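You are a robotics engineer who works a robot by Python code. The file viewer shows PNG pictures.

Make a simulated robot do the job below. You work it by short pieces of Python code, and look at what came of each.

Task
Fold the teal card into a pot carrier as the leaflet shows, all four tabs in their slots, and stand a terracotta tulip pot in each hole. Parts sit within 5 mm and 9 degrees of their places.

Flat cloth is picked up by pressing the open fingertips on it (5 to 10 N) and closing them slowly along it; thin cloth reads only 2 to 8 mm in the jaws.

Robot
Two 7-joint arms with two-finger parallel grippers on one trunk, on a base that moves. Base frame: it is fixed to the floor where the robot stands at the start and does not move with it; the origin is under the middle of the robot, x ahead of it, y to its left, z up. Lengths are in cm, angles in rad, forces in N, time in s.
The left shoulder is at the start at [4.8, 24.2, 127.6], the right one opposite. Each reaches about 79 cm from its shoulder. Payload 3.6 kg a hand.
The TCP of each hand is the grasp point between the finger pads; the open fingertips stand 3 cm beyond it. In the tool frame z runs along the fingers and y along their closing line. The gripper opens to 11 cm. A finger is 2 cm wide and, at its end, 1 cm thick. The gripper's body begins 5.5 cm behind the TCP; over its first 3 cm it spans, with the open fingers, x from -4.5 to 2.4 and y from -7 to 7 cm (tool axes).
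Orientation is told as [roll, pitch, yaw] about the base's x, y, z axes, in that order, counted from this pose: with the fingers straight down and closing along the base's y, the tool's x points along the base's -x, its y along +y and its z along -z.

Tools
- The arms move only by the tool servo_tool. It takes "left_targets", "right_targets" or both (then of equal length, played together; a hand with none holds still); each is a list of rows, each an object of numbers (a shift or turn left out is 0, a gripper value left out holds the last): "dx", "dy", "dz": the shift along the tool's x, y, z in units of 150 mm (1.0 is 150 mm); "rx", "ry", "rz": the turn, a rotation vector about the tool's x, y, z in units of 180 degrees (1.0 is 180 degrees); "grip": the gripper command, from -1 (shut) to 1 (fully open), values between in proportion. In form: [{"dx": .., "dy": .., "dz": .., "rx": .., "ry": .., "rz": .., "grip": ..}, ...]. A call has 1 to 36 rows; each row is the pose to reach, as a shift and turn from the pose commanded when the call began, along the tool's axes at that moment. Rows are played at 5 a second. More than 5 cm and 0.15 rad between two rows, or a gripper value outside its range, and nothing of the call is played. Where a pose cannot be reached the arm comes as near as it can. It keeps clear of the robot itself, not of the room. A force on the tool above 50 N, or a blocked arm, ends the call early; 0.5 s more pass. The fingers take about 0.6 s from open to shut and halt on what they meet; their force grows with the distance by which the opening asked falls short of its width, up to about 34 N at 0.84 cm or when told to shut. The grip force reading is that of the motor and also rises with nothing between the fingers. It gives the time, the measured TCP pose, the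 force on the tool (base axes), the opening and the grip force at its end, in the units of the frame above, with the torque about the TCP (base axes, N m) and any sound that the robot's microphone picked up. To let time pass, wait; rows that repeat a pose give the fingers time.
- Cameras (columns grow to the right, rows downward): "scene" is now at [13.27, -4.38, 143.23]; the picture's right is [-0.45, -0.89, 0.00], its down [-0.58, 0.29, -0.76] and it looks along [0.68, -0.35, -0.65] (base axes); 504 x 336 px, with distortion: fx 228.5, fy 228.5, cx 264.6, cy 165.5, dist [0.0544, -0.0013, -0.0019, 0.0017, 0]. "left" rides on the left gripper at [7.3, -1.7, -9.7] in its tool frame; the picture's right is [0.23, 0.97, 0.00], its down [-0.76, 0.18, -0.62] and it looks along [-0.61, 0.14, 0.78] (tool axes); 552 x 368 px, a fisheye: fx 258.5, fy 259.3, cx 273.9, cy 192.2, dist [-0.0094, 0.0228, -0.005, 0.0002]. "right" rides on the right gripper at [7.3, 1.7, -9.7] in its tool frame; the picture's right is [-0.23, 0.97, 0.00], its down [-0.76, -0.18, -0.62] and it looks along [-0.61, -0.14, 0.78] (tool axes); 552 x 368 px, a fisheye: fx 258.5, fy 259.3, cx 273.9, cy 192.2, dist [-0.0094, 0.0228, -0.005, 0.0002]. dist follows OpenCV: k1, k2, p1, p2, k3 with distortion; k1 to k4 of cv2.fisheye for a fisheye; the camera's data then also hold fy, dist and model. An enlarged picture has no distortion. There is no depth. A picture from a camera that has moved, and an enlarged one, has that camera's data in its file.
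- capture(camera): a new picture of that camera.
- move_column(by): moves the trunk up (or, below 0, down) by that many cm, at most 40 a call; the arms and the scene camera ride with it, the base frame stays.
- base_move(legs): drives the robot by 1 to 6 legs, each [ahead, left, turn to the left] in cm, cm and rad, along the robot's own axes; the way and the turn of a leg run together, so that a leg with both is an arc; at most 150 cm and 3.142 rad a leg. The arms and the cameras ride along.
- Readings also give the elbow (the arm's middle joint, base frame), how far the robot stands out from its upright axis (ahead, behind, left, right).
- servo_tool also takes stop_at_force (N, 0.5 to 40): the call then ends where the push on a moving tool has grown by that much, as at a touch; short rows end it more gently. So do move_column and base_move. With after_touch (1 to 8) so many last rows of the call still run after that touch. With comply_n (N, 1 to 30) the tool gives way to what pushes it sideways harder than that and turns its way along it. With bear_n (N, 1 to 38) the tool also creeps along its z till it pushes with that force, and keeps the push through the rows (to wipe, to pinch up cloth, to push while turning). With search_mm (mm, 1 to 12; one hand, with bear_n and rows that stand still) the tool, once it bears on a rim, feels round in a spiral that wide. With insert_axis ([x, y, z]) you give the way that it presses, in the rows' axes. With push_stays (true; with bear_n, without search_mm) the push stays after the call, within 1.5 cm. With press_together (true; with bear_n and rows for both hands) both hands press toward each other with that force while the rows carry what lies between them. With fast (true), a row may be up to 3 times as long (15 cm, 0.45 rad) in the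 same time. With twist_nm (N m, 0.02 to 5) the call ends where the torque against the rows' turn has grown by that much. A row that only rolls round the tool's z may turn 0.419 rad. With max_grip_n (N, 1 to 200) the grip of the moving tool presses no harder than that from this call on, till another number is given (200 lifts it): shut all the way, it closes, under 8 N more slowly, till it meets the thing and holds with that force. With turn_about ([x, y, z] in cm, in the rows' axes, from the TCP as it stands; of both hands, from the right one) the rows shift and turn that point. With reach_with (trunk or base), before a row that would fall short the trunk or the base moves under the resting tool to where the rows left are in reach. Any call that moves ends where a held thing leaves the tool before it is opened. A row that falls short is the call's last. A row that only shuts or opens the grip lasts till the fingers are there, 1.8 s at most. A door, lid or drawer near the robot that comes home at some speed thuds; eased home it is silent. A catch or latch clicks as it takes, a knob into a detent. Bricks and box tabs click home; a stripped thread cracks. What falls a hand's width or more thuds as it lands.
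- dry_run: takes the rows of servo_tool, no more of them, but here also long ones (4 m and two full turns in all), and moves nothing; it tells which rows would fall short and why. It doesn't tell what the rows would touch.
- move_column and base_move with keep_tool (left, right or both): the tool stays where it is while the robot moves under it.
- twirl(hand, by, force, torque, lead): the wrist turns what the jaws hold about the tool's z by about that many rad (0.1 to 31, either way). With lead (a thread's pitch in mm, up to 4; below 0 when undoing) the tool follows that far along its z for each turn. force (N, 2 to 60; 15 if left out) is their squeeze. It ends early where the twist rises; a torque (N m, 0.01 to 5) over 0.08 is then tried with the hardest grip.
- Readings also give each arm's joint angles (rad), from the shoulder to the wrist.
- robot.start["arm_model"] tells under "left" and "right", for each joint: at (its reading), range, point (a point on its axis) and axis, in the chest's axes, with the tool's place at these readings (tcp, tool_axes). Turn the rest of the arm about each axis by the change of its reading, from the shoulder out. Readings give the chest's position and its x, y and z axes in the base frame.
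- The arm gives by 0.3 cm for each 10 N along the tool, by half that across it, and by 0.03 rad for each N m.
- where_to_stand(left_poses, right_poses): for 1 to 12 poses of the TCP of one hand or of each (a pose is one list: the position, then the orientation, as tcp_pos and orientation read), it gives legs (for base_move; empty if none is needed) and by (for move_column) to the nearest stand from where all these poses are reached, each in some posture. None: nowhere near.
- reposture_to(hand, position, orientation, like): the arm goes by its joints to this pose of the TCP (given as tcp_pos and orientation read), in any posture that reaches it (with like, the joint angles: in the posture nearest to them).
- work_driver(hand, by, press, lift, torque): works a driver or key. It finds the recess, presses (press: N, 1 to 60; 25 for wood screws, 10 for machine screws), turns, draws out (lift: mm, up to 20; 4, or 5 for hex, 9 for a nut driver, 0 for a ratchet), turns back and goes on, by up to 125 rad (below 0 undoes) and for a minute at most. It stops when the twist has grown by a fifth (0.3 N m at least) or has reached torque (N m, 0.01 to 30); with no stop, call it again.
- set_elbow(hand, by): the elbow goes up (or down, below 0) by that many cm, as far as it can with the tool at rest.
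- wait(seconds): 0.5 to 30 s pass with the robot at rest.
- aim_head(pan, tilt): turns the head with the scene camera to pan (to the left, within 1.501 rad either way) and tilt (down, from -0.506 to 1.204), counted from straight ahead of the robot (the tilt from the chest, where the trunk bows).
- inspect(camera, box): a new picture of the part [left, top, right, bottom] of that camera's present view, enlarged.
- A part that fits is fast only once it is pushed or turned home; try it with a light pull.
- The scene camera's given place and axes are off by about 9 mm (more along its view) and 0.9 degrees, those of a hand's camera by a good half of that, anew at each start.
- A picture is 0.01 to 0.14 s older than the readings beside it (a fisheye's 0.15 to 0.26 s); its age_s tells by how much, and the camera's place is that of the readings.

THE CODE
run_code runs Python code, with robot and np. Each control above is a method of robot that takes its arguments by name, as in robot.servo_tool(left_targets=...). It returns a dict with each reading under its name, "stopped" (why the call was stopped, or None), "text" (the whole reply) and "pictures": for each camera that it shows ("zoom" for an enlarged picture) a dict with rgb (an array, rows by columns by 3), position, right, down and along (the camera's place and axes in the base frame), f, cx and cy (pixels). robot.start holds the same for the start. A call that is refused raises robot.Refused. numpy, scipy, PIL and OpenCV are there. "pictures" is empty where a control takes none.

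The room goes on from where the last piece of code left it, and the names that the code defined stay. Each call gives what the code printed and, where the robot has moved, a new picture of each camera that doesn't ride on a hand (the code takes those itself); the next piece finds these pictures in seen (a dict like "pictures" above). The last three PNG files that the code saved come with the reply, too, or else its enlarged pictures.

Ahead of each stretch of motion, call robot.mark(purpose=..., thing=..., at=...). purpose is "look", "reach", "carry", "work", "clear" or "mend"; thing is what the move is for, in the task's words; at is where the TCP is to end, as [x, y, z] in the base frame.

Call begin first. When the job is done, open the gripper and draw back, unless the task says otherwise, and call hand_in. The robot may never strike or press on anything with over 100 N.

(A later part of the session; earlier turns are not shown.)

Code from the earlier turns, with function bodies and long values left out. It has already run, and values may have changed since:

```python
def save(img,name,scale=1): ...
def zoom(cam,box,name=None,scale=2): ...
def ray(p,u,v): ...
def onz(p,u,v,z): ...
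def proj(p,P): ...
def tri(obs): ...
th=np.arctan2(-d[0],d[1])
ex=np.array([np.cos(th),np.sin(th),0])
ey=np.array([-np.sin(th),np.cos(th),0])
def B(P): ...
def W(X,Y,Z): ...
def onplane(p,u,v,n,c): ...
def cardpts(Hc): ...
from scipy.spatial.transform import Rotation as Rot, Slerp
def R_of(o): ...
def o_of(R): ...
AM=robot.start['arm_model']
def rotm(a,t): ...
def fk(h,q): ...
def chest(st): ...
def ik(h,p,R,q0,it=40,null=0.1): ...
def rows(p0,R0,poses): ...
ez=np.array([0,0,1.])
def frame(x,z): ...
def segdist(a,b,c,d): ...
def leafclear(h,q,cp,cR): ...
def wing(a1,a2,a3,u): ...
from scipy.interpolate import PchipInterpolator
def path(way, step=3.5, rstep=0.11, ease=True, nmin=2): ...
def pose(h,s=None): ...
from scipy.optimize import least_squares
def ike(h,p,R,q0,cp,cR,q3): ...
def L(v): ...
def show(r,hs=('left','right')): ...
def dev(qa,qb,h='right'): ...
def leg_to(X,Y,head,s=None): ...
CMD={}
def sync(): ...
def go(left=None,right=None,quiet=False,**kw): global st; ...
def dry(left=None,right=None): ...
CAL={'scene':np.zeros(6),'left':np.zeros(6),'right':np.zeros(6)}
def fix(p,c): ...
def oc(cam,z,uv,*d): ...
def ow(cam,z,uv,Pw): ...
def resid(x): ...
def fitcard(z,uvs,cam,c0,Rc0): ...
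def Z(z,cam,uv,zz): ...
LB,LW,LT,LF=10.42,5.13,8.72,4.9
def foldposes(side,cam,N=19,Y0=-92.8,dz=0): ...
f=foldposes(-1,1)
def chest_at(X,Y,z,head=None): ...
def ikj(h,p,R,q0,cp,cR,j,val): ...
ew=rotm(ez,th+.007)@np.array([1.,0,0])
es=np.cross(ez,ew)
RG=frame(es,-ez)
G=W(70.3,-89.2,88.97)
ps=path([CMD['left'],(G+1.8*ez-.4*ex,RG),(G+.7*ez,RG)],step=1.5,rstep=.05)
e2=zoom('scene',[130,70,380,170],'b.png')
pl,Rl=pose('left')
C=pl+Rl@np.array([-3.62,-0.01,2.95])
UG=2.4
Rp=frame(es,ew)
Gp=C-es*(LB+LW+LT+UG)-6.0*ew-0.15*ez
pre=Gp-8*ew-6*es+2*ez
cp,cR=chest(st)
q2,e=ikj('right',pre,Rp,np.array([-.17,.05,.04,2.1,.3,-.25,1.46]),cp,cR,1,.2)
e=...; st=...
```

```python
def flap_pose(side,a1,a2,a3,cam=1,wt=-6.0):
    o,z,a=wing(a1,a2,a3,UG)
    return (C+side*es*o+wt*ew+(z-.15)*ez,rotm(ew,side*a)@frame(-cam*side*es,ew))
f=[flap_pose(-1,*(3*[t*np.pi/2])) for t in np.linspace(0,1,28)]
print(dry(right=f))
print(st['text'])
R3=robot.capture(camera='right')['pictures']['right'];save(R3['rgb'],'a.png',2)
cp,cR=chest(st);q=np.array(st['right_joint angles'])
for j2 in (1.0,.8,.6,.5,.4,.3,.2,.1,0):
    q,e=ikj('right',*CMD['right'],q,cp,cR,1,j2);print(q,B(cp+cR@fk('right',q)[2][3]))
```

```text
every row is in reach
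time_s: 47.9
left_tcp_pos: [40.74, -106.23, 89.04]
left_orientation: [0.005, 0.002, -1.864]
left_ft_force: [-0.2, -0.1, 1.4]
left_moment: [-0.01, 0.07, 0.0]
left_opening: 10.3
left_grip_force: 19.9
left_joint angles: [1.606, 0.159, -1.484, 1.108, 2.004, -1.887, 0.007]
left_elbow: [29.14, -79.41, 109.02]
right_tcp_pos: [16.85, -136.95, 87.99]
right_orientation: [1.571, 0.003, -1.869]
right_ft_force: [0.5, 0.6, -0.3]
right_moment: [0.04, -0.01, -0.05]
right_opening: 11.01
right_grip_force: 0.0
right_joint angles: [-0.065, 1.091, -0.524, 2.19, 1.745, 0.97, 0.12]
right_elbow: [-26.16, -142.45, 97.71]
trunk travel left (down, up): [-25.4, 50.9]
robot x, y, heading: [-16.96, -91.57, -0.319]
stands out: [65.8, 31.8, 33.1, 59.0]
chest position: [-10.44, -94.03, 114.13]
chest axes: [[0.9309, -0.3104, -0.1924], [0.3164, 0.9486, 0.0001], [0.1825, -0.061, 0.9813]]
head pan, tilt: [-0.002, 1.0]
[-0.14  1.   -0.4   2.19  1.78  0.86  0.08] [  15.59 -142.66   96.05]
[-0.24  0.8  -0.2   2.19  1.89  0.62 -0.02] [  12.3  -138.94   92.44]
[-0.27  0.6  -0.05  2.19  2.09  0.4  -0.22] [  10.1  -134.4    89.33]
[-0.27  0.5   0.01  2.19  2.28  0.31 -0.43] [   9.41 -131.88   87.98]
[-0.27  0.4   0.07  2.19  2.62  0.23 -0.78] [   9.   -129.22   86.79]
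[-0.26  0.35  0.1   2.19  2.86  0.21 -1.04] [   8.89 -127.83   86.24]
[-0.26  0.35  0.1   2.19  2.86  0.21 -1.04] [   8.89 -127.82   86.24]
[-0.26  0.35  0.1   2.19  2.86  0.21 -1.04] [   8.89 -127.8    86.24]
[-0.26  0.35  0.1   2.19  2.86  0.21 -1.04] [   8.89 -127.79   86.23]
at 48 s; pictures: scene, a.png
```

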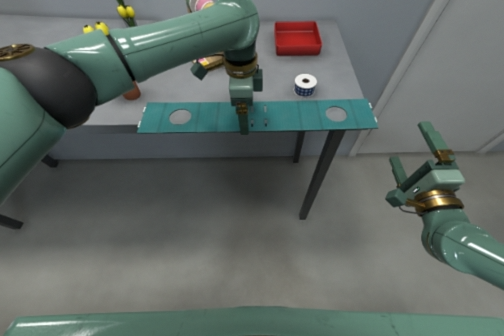

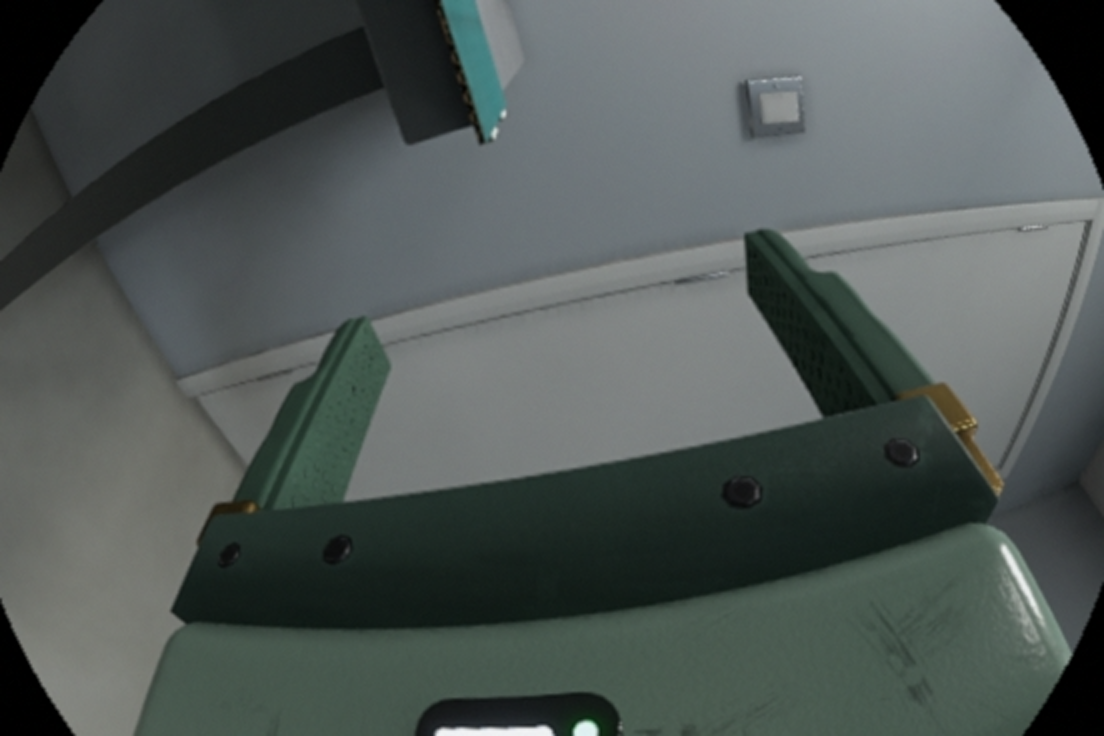

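```python
rz1=zoom('right',[165,70,390,200]); rz2=zoom('right',[190,0,290,100]); stR=st
pre=Gp-6*ew
qa=np.array(st['right_joint angles'])
q2,e=ikj('right',pre,Rp,np.array([-.17,.05,.04,2.1,.3,-.25,1.46]),cp,cR,1,-.05);print(q2,e,dev(qa,q2))
try:
    st=robot.reposture_to(hand='right',position=L(pre),orientation=o_of(Rp),like=L(q2)); show(st); CMD['right']=pose('right')
except robot.Refused as e: print('refused',e)
print(dry(right=f))
save(rz1['rgb'],'a.png',2);save(rz2['rgb'],'b.png',2)
rz3=zoom('right',[200,0,340,140],'c.png')
```

```text
[-0.17 -0.05  0.11  2.12  0.77 -0.27  0.95] 9.65039533265883e-10 (np.float64(7.56061043003715), np.float64(85.93935040468047), np.float64(59.030626290750874))
t 49.1 stopped: None
left B [ 70.4  -89.35  89.04] o [0.005, 0.002, -1.864] F [ 0.55 -0.77  0.6 ] M [ 0.01  0.   -0.01] open 10.3 19.1 
   q [1.606, 0.161, -1.484, 1.112, 2.004, -1.887, 0.01] elbow [ 51.2  -67.45 109.01]
right B [  58.65 -119.64   85.73] o [1.574, 0.0, -1.865] F [-0.21  0.35 -0.7 ] M [ 0.02  0.03 -0.03] open 11.01 0.0 
   q [-0.014, 0.744, -0.499, 2.121, 1.803, 0.801, -0.127] elbow [  16.7  -137.2    89.95]
every row is in reach
at 49 s; pictures: scene, a.png, b.png, c.png
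```

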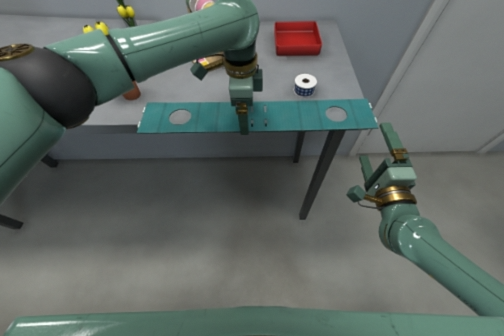

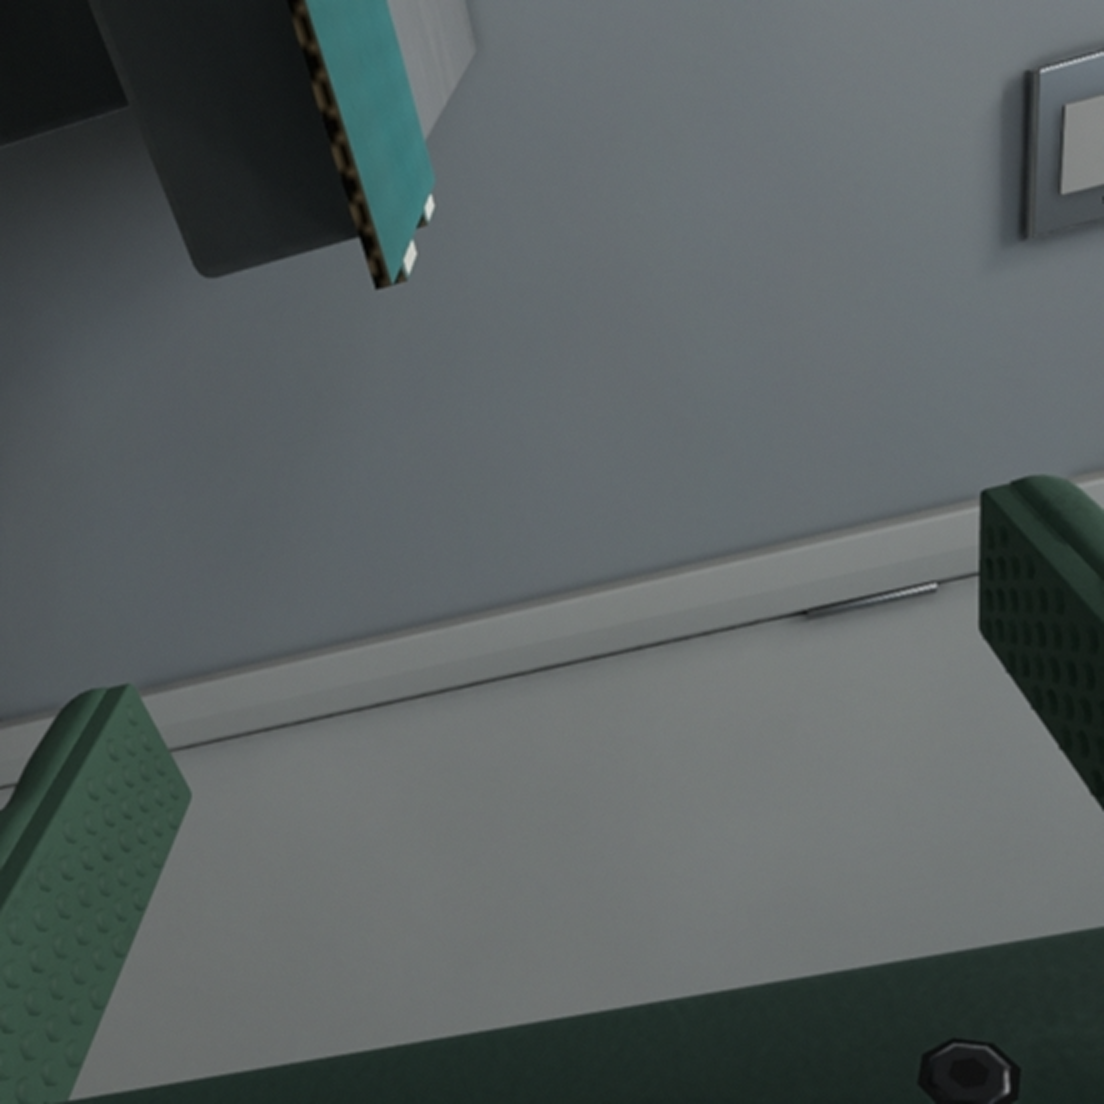

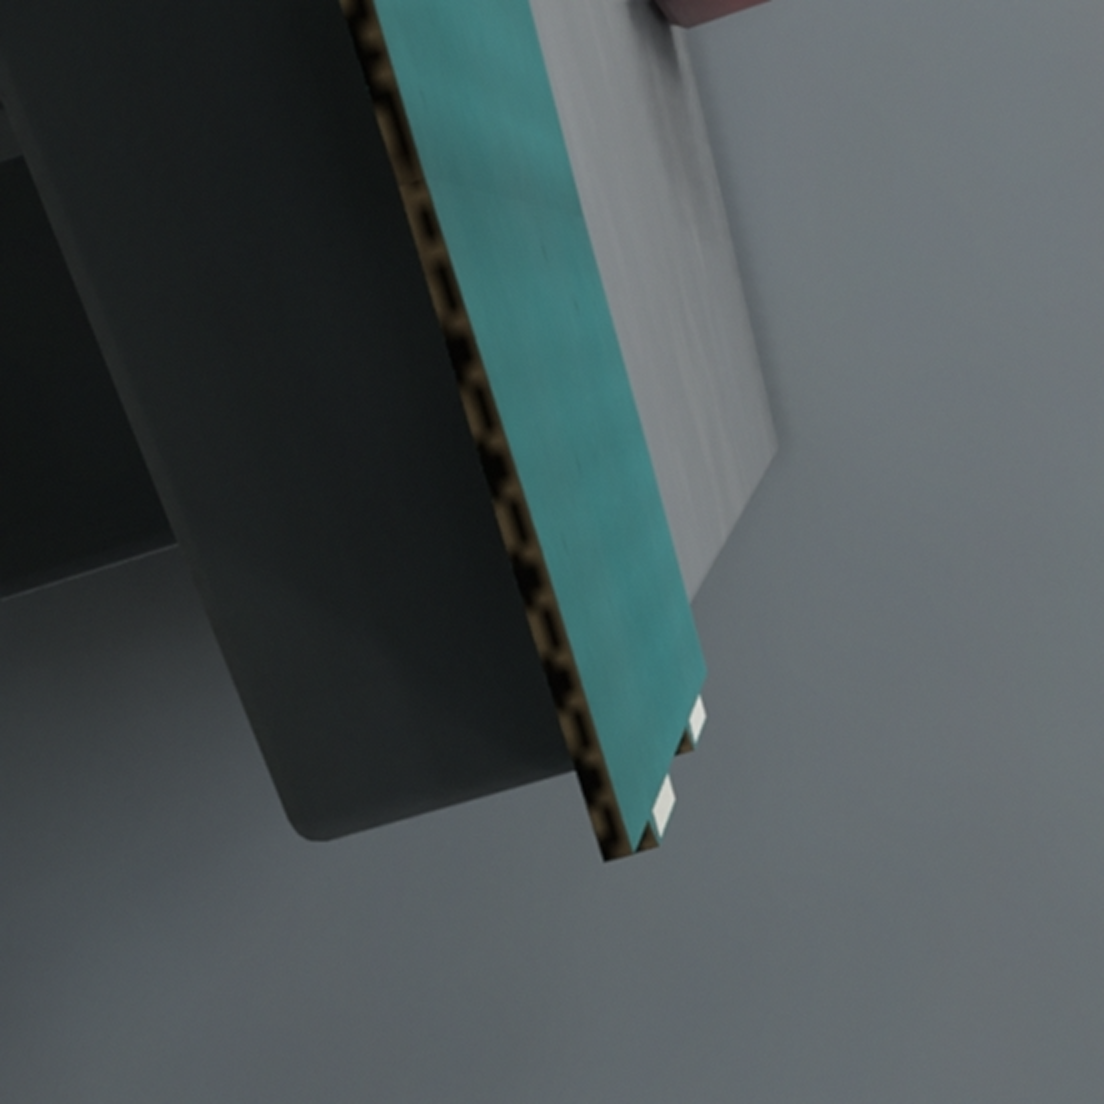

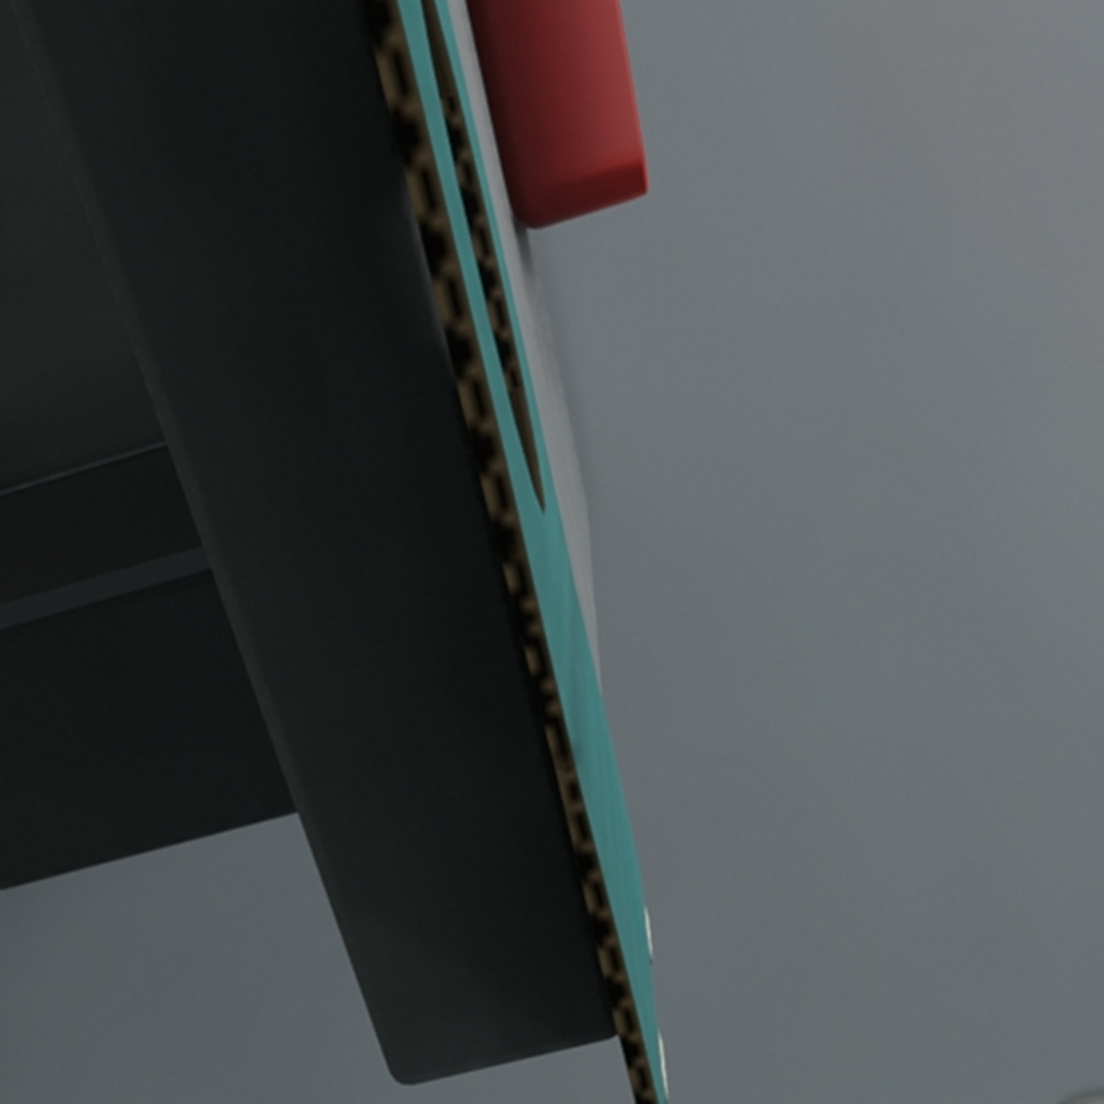

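```python
cp,cR=chest(st)
def ik_free(h,p,R,q0,j,val):
    pl_,Rl_=cR.T@(p-cp),cR.T@R
    def f_(q):
        pp,RR,pts,_=fk(h,q); return np.r_[(pl_-pp)/10,Rot.from_matrix(Rl_@RR.T).as_rotvec()*3,0.3*(q[j]-val)]
    s=least_squares(f_,q0,method='lm');return s.x,np.linalg.norm(s.fun[:6])
q=np.array(st['right_joint angles'])
for i,(p,R) in enumerate(f):
    q,e=ik_free('right',p,R,q,1,.6)
    if i%9==0 or i==22:
        print(i)
        for rng_ in (np.arange(q[2],-2.7,-.5),np.arange(q[2]+.4,1.0,.4)):
            qq=q
            for v in rng_:
                qq,e=ik_free('right',p,R,qq,2,v);print('   ',qq,round(e,3))
pe,Re=f[-1]
print(dry(right=f+[(pe,Re@rotm(ez,-a)) for a in np.arange(1,9)*.3]))
p0,R0_=CMD['right']
print(dry(right=[(p0,R0_@rotm(ez,-a)) for a in np.arange(1,21)*.3]))
print(st['text'])
```

```text
0
    [ 0.14  0.6  -0.44  1.96  1.99  0.63 -0.25] 0.0
    [ 0.46  0.89 -0.94  1.96  1.87  1.03 -0.03] 0.0
    [ 0.85  0.98 -1.44  1.96  1.84  1.3   0.06] 0.0
    [ 1.25  0.95 -1.94  1.96  1.84  1.54  0.14] 0.0
    [ 1.61  0.78 -2.44  1.96  1.86  1.83  0.24] 0.0
    [ 0.02  0.15 -0.04  1.96  2.9   0.25 -1.32] 0.0
    [ 0.1  -0.35  0.36  1.96  3.96  0.59 -2.95] 0.0
    [ 0.33 -0.67  0.76  1.96  3.88  0.99 -3.42] 0.0
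9
    [ 0.46  0.6  -0.67  2.27  2.24  1.19 -2.41] 0.0
    [ 0.88  0.84 -1.17  2.27  2.13  1.47 -2.12] 0.0
    [ 1.32  0.89 -1.67  2.27  2.1   1.69 -1.93] 0.0
    [ 1.75  0.78 -2.17  2.27  2.11  1.89 -1.73] 0.0
    [ 2.14  0.41 -2.67  2.27  2.22  2.13 -1.37] 0.0
    [ 0.21  0.12 -0.27  2.27  2.56  0.86 -2.98] 0.0
    [ 0.16 -0.59  0.13  2.27  3.2   0.82 -4.15] 0.0
    [ 0.37 -1.    0.53  2.27  3.38  1.05 -4.83] 0.0
    [ 0.68 -1.17  0.93  2.27  3.39  1.19 -5.12] 0.0
18
    [ 1.21  0.44 -1.57  2.09  1.95  1.96 -3.82] 0.0
    [ 1.7   0.32 -2.07  2.09  2.1   2.26 -3.53] 0.0
    [ 2.17 -0.13 -2.57  2.09  2.65  2.22 -2.79] 0.0
    [ 0.82  0.37 -1.17  2.09  1.92  1.64 -3.99] 0.0
    [ 0.44  0.11 -0.77  2.09  1.97  1.2  -4.19] 0.0
    [ 0.08 -0.46 -0.37  2.09  2.35  0.59 -4.78] 0.0
    [-0.12 -1.25  0.03  2.09  3.67  0.63 -6.72] 0.0
    [ 0.13 -1.47  0.43  2.09  3.74  0.83 -7.09] 0.0
    [ 0.5  -1.51  0.83  2.09  3.74  0.88 -7.15] 0.0
22
    [ 1.11  0.32 -1.57  1.93  1.87  1.91 -4.48] 0.0
    [ 1.59  0.21 -2.07  1.93  2.05  2.27 -4.23] 0.0
    [ 2.04 -0.23 -2.57  1.93  2.67  2.24 -3.51] 0.0
    [ 0.73  0.25 -1.17  1.93  1.82  1.54 -4.61] 0.0
    [ 0.36 -0.01 -0.77  1.93  1.84  1.05 -4.75] 0.0
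    [ 0.01 -0.53 -0.37  1.93  2.17  0.38 -5.24] 0.0
    [-0.16 -1.19  0.03  1.93  4.    0.51 -7.66] 0.0
    [ 0.06 -1.43  0.43  1.93  3.99  0.78 -7.99] 0.0
    [ 0.41 -1.49  0.83  1.93  3.97  0.85 -8.07] 0.0
27
    [ 0.99  0.28 -1.57  1.77  1.8   1.8  -5.22] 0.0
    [ 1.43  0.17 -2.07  1.77  1.98  2.19 -5.03] 0.0
    [ 1.83 -0.21 -2.57  1.77  2.51  2.29 -4.49] 0.0
    [ 0.64  0.21 -1.17  1.77  1.73  1.42 -5.3 ] 0.0
    [ 0.3  -0.02 -0.77  1.77  1.68  0.94 -5.38] 0.0
    [ 0.02 -0.46 -0.37  1.77  1.69  0.31 -5.5 ] 0.0
    [-0.09 -0.97  0.03  1.77  4.43  0.33 -8.68] 0.0
    [ 0.06 -1.25  0.43  1.77  4.26  0.69 -8.95] 0.0
    [ 0.35 -1.36  0.83  1.77  4.16  0.85 -9.06] 0.0
every row is in reach
every row is in reach
time_s: 49.1
left_tcp_pos: [40.72, -106.22, 89.04]
left_orientation: [0.005, 0.002, -1.864]
left_ft_force: [0.3, -0.9, 0.6]
left_moment: [0.01, 0.0, -0.01]
left_opening: 10.3
left_grip_force: 19.1
left_joint angles: [1.606, 0.161, -1.484, 1.112, 2.004, -1.887, 0.01]
left_elbow: [28.88, -79.6, 109.01]
right_tcp_pos: [20.51, -131.65, 85.73]
right_orientation: [1.574, 0.0, -1.865]
right_ft_force: [-0.1, 0.4, -0.7]
right_moment: [0.03, 0.02, -0.03]
right_opening: 11.01
right_grip_force: 0.0
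right_joint angles: [-0.014, 0.744, -0.499, 2.121, 1.803, 0.801, -0.127]
right_elbow: [-24.76, -135.98, 89.95]
trunk travel left (down, up): [-25.4, 50.9]
robot x, y, heading: [-16.96, -91.58, -0.319]
stands out: [65.8, 31.8, 33.1, 52.0]
chest position: [-10.41, -94.04, 114.12]
chest axes: [[0.9309, -0.3104, -0.1927], [0.3164, 0.9486, 0.0002], [0.1828, -0.0611, 0.9813]]
head pan, tilt: [-0.002, 1.0]
at 49 s; pictures: scene
```

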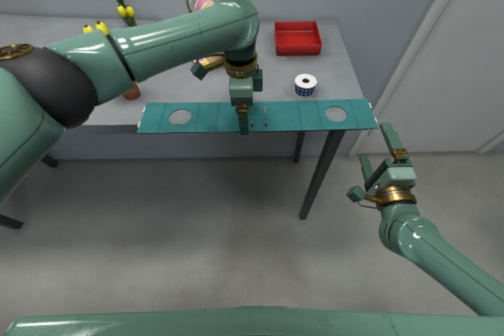

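```python
robot.mark(purpose='reach',thing="teal card's right end flap",at=L(Gp))
Rt=rotm(es,-0.27)@Rp; print(B(Rt[:,2]))
go(right=path([CMD['right']+(11,),(Gp-5.5*ew,Rt,3.0)],rstep=.08))
st=robot.set_elbow(hand='right',by=-8); show(st); CMD['right']=pose('right')
```

```text
[0.96 0.01 0.27]
t 50.3 stopped: None
right B [  59.3  -119.81   86.08] o [1.835, -0.002, -1.864] F [ 0.34 -0.42  0.2 ] M [-0.03  0.02  0.01] open 3.06 0.0 
   q [0.005, 0.648, -0.499, 1.93, 1.19, 0.827, 0.36] elbow [  16.95 -134.73   87.97]
right joints allow a turn about the tool's z of : [2.793, -5.061]
t 52.0 stopped: None
left B [ 70.26 -89.2   89.03] o [0.005, 0.002, -1.864] F [-1.16  0.37  1.9 ] M [-0.03  0.06  0.02] open 10.3 19.9 
   q [1.606, 0.161, -1.485, 1.114, 2.005, -1.888, 0.012] elbow [ 51.2  -67.45 109.01]
right B [  59.29 -119.81   86.1 ] o [1.84, -0.003, -1.865] F [ 0.21 -0.35 -0.5 ] M [-0.01 -0.   -0.03] open 3.06 0.0 
   q [-0.14, 0.087, 0.016, 1.925, -0.035, 0.29, 1.548] elbow [  11.99 -119.7    83.14]
right hand out of reach, approached as far as the arm can : row 1
at 52 s; pictures: scene
```

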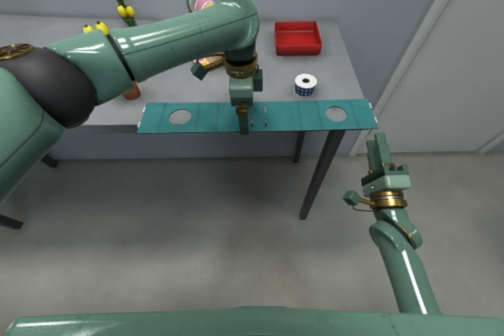

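```python
def updC():
    global C
    pl,Rl=pose('left');C=pl+Rl@np.array([-3.62,-0.01,2.95]);return C
def SW(p): return np.array([(p-C)@es,(p-C)@ew,(p-C)[2]])
updC();Gp,_=flap_pose(-1,0,0,0,wt=-6.2)
go(right=path([CMD['right'],(Gp-2.5*ew,Rp),(Gp,Rp)],step=1.2,rstep=.07))
updC();print(B(C),SW(pose('right')[0]))
st6=st
rz4=zoom('right',[200,60,360,220],'a.png')
e3=zoom('scene',[320,85,410,165],'b.png')
```

```text
t 53.6 stopped: None
right B [  64.31 -119.63   85.89] o [1.568, 0.008, -1.867] F [0.07 0.44 0.  ] M [-0.01  0.01 -0.01] open 3.06 0.0 
   q [0.005, 0.091, 0.003, 1.977, 0.126, -0.255, 1.672] elbow [  16.46 -119.72   82.65]
right joints allow a turn about the tool's z of : [1.396, -6.283]
[ 70.29 -92.81  86.07] [-26.78  -6.17  -0.18]
at 54 s; pictures: scene, a.png, b.png
```

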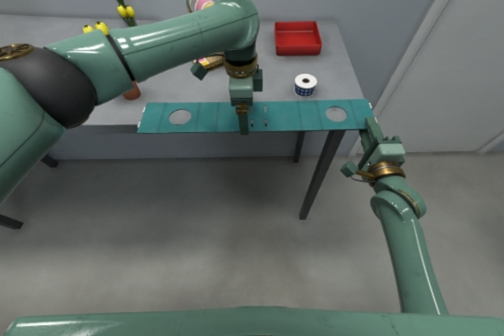

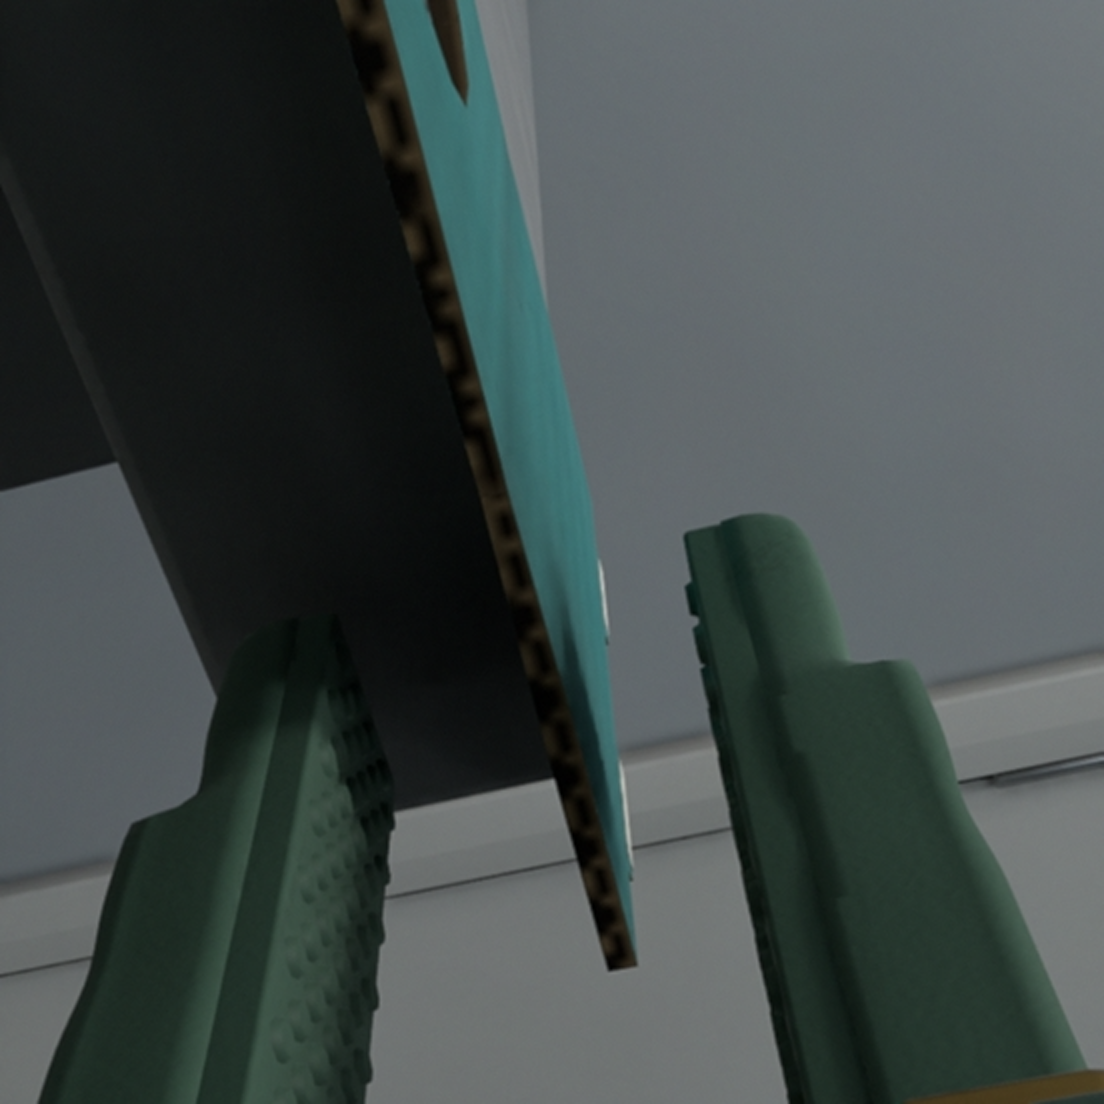

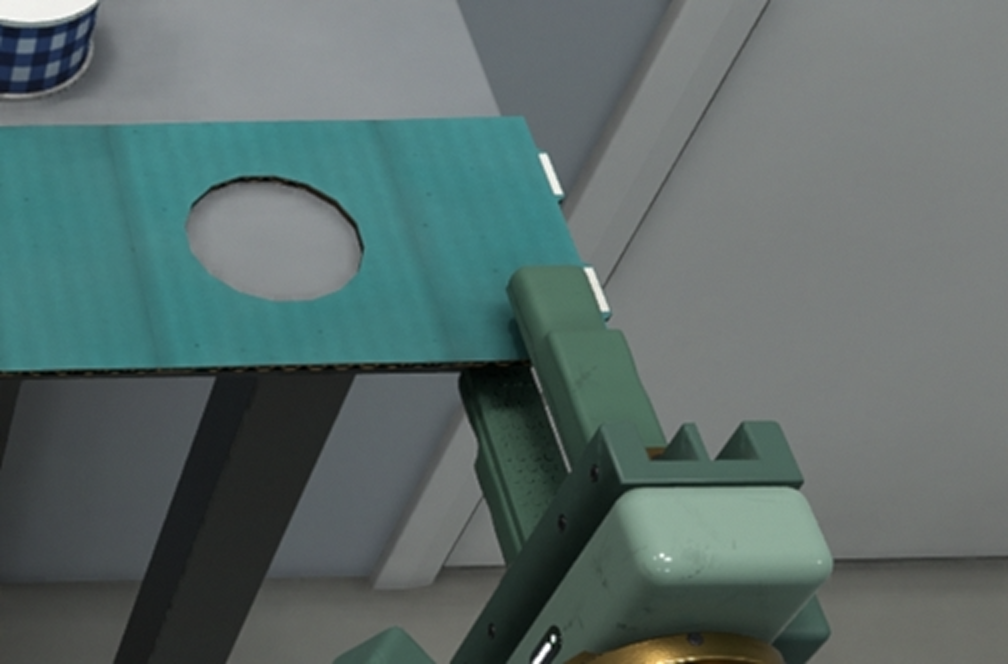

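```python
pR,RR_=pose('right',stR);p6,R6=pose('right',st6)
O2=[(rz1,(132,684),pR+RR_@np.array([1,-5.5,3])),(rz1,(192,796),pR+RR_@np.array([-1,-5.5,3])),(rz1,(980,490),pR+RR_@np.array([1,5.5,3])),(rz1,(980,632),pR+RR_@np.array([-1,5.5,3])),
    (rz4,(340,614),p6+R6@np.array([1,-1.53,3])),(rz4,(685,533),p6+R6@np.array([1,1.53,3]))]
def Cof(s):
    pl,Rl=pose('left',s);return pl+Rl@np.array([-3.62,-0.01,2.95])
def res2(x):
    out=[]
    ob=O2+[(rz2,(634,851),Cof(stR)-29.18*es-5.17*ew+x[6:9]),(rz2,(707,671),Cof(stR)-29.18*es+5.17*ew+x[6:9]),(rz4,(637,965),Cof(st6)-29.18*es-5.17*ew+x[6:9]),(rz4,(609,970),Cof(st6)-29.18*es-5.17*ew+x[6:9]-x[9]*ez),(rz2,(604,861),Cof(stR)-29.18*es-5.17*ew+x[6:9]-x[9]*ez)]
    for z,uv,Pw in ob:
        out+=list((proj(fix(z,x[:6]),Pw)[0]-(np.array(uv)/2-.25))/z['f']/np.hypot(.0015,.04/np.linalg.norm(Pw-z['position'])))
    return np.r_[out,x[:3]/.35,x[3:6]/.006,x[6:9]/.2]
s=least_squares(res2,np.zeros(10));print(np.round(s.x*100,1),s.fun)
CAL['right']=s.x[:6]
print('corner in tool',R6.T@(Cof(st6)-29.18*es-5.17*ew+s.x[6:9]-p6))
for uv in [(524,117),(380,120),(108,125),(462,363),(163,367),(20,370)]: print(SW(Z(e3,'scene',uv,C[2])))
for uv in [(70,263),(29,383),(955,247),(1000,363)]: print(SW(Z(e2,'scene',uv,C[2])))
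```

```text
[-15.4  23.1  15.3  -0.1  -0.7   0.6  49.5  -7.3  24.1  27.3] [-0.62 -2.87  0.38 -1.23  0.23 -0.91 -0.54  0.57  1.1   1.42 -0.33  2.73 -1.14  0.08  0.13  0.38  0.89  0.19  0.73  0.26 -0.79 -0.4  -0.44  0.66
  0.44 -0.12 -1.19  0.98  2.48 -0.36  1.2 ]
corner in tool [-2.32  0.45  1.5 ]
[-29.2    5.65   0.  ]
[-24.43   5.59   0.  ]
[-15.49   5.51   0.  ]
[-24.46  -4.93   0.  ]
[-15.54  -4.91   0.  ]
[-11.29  -4.94   0.  ]
[29.25  5.18  0.  ]
[29.18 -5.07  0.  ]
[-29.19   5.69   0.  ]
[-29.16  -4.66   0.  ]
at 54 s; pictures: none, as the robot has not moved
```

```python
UG=2.5
def wing_pose(side,a1,a2,a3,P0,R0):
    a1,a2,a3=np.radians([a1,a2,a3]);o,z,a=wing(a1,a2,a3,UG);o0=LB+LW+LT+UG
    return (P0+side*es*(o-o0)+z*ez,rotm(ew,side*a)@R0)
KEY=np.array([[0,0,0],[17,13,10],[37,31,27],[54,51,55],[65,65,76],[77,77,87],[88,85,90]],float)
KF=PchipInterpolator(KEY.sum(1),KEY)
for A in range(150,264,10):
    a=np.radians(KF(A));print(A,np.array(wing(*a,5.2)[:2]),np.array(wing(*a,0)[:2]))
P0R=CMD['right'][0].copy()
robot.mark(purpose='work',thing="teal card's right wing",at=L(wing_pose(-1,90,90,90,P0R,Rp)[0]))
go(right=[(P0R+.08*ez,Rp,0)],max_grip_n=20)
As=np.cumsum([2,4,5,6]+[6.5]*10+[5,3])
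if .1<st['right_opening']<.5:
    go(right=[wing_pose(-1,*KF(A),P0R,Rp) for A in As]);show(st,['left'])
print(As[-1],KF(As[-1]))
e3=zoom('scene',[220,45,400,165],'a.png')
R4=robot.capture(camera='right')['pictures']['right'];save(R4['rgb'],'b.png',2)
y5=zoom('left',[165,70,390,200],'c.png')
```

```text
150 [ 7.67 15.22] [12.18 12.62]
160 [ 6.29 14.35] [11.18 12.57]
170 [ 5.1  13.34] [10.22 12.44]
180 [ 4.12 12.23] [ 9.32 12.24]
190 [ 3.32 11.05] [ 8.43 11.96]
200 [2.65 9.81] [ 7.54 11.6 ]
210 [2.1  8.53] [ 6.61 11.12]
220 [1.68 7.18] [ 5.66 10.53]
230 [1.4 5.8] [4.73 9.79]
240 [1.23 4.41] [3.82 8.92]
250 [1.16 2.98] [2.95 7.86]
260 [1.25 1.48] [2.15 6.6 ]
t 54.7 stopped: None
right B [  64.16 -119.6    86.19] o [1.571, 0.006, -1.866] F [1.   0.83 3.3 ] M [-0.02 -0.12 -0.09] open 0.21 16.3 
   q [0.003, 0.091, 0.005, 1.984, 0.127, -0.258, 1.672] elbow [  16.46 -119.72   82.65]
right joints allow a turn about the tool's z of : [1.222, -6.283]
t 59.0 stopped: None
right B [  64.08 -111.19   99.41] o [0.911, -1.565, -1.205] F [ 0.26  0.5  -1.5 ] M [0.12 0.22 0.06] open 0.22 21.0 
   q [0.318, 0.354, -0.466, 2.304, -0.213, -1.073, 1.019] elbow [  25.99 -126.57   84.54]
right joints allow a turn about the tool's z of : [1.222, -6.109]
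t 59.0 stopped: None
left B [ 70.31 -89.23  89.06] o [0.004, -0.002, -1.864] F [ 0.59 -0.55  2.7 ] M [-0.15 -0.06  0.03] open 10.3 19.2 
   q [1.602, 0.161, -1.482, 1.11, 2.002, -1.883, 0.005] elbow [ 51.2  -67.45 109.01]
right joints allow a turn about the tool's z of : [1.222, -6.109]
90.0 [35.43 29.4  25.24]
at 59 s; pictures: scene, a.png, b.png, c.png
```

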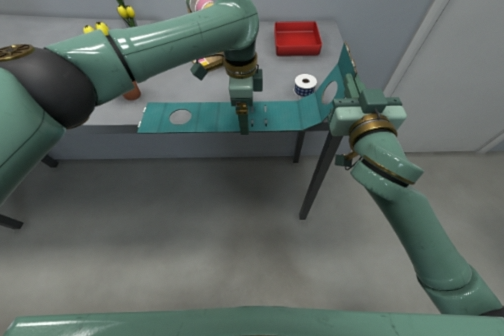

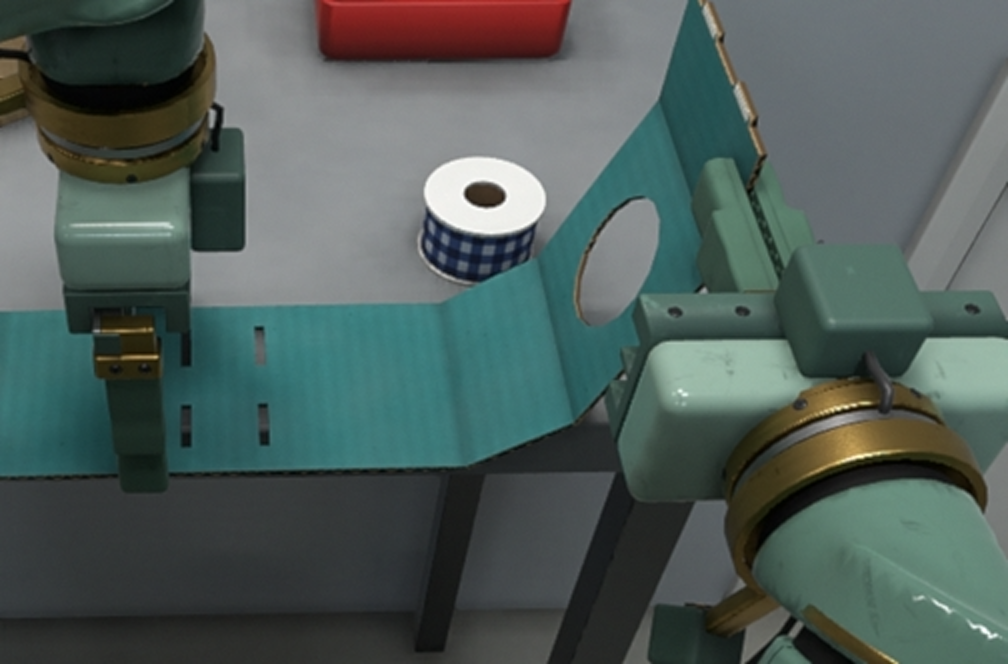

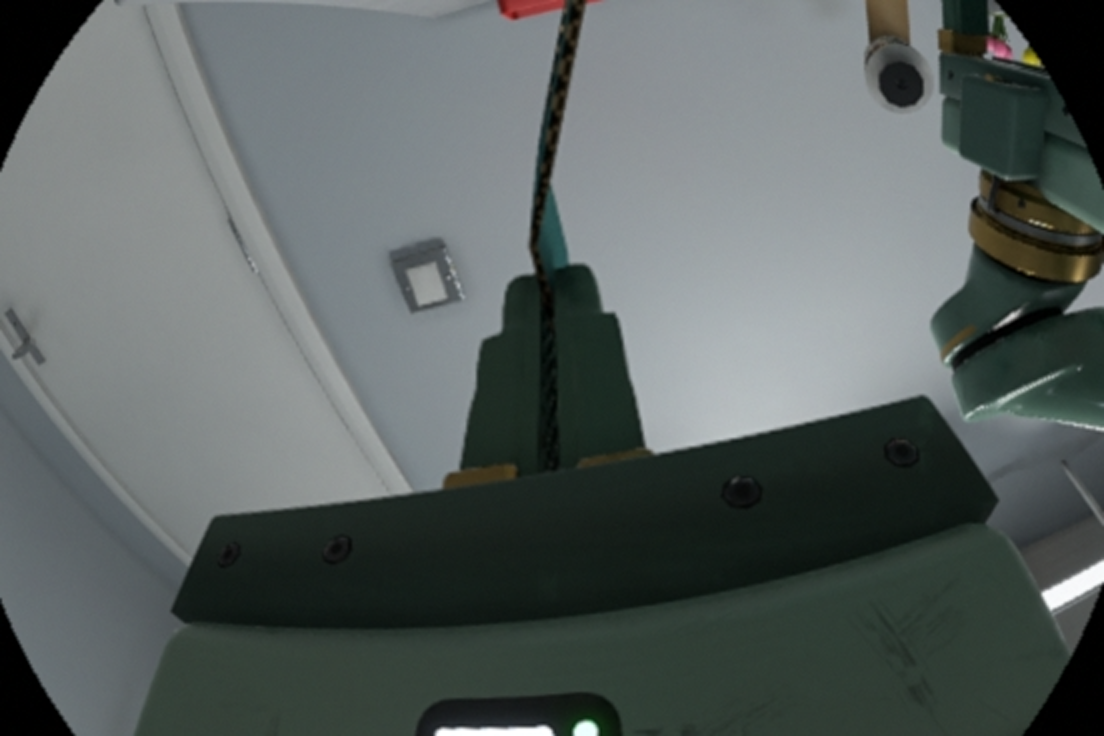

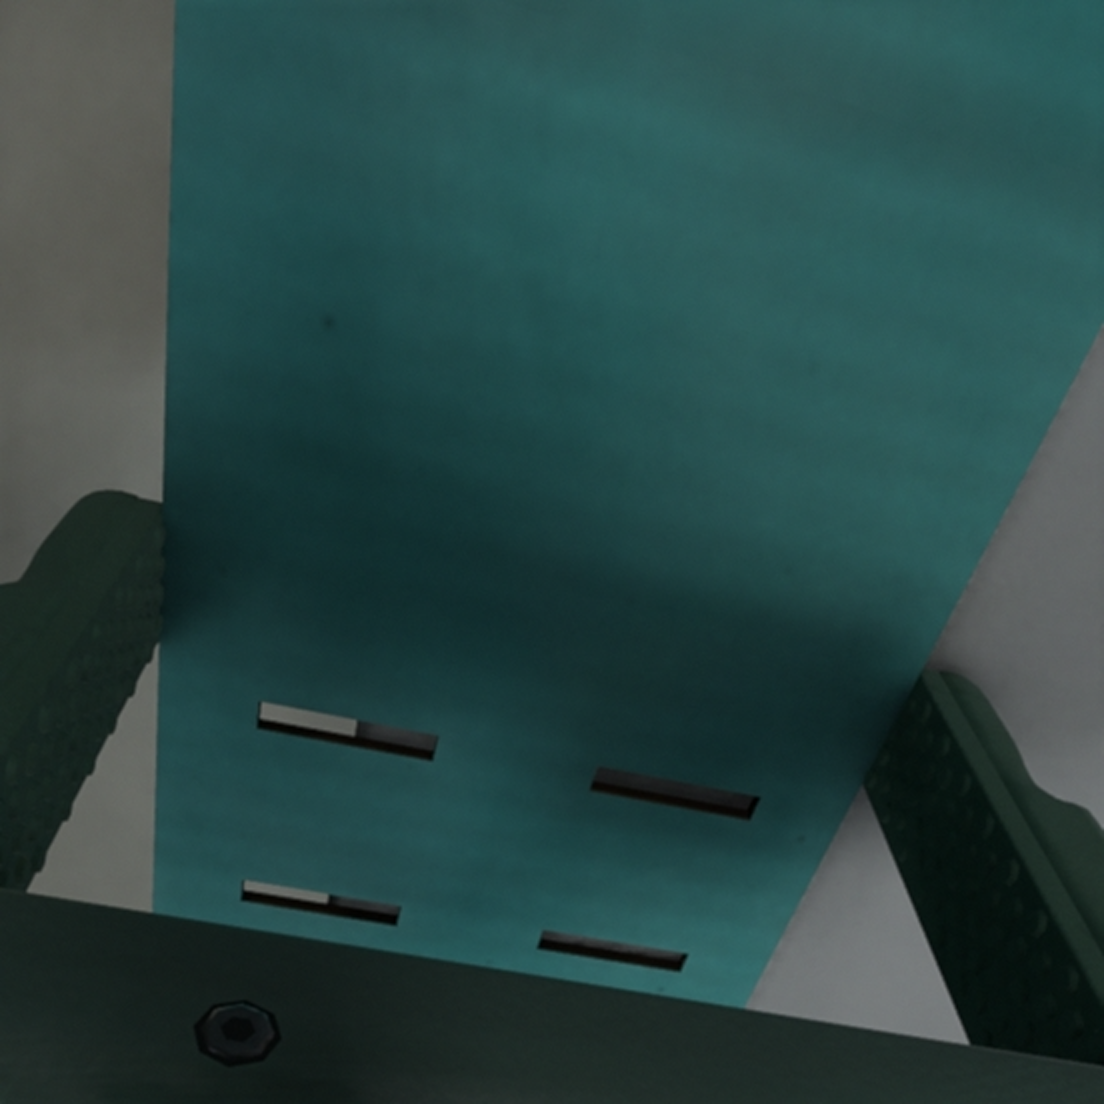

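```python
P0R[2]=86.17
As=90+np.cumsum([2.5,5]+[6.5]*23+[5,4.5,3.5,2,1]);print(As[-1])
ps=[wing_pose(-1,*KF(A),P0R,Rp) for A in As]
d=dry(right=ps);print(d)
if 'short' not in d:
    go(right=ps);show(st,['left'])
e3=zoom('scene',[220,65,330,145],'a.png')
R4=robot.capture(camera='right')['pictures']['right'];save(R4['rgb'],'b.png',2)
y5=zoom('left',[190,150,335,250],'c.png')
```

```text
263.0
every row is in reach
t 65.3 stopped: None
right B [ 64.01 -94.4   90.02] o [-1.603, 1.442, 1.246] F [-3.81 -0.55  0.2 ] M [ 0.07 -0.29  0.07] open 0.22 20.9 
   q [1.007, 0.281, -1.573, 1.829, -0.18, -1.845, -0.845] elbow [  41.79 -123.21   92.62]
right joints allow a turn about the tool's z of : [4.363, -3.491]
t 65.3 stopped: None
left B [ 70.27 -89.14  89.08] o [-0.003, 0.004, -1.86] F [4.56 0.16 1.3 ] M [0.07 0.21 0.19] open 10.3 19.9 
   q [1.607, 0.157, -1.484, 1.1, 2.012, -1.895, 0.009] elbow [ 51.35 -66.98 108.87]
right joints allow a turn about the tool's z of : [4.363, -3.491]
at 65 s; pictures: scene, a.png, b.png, c.png
```

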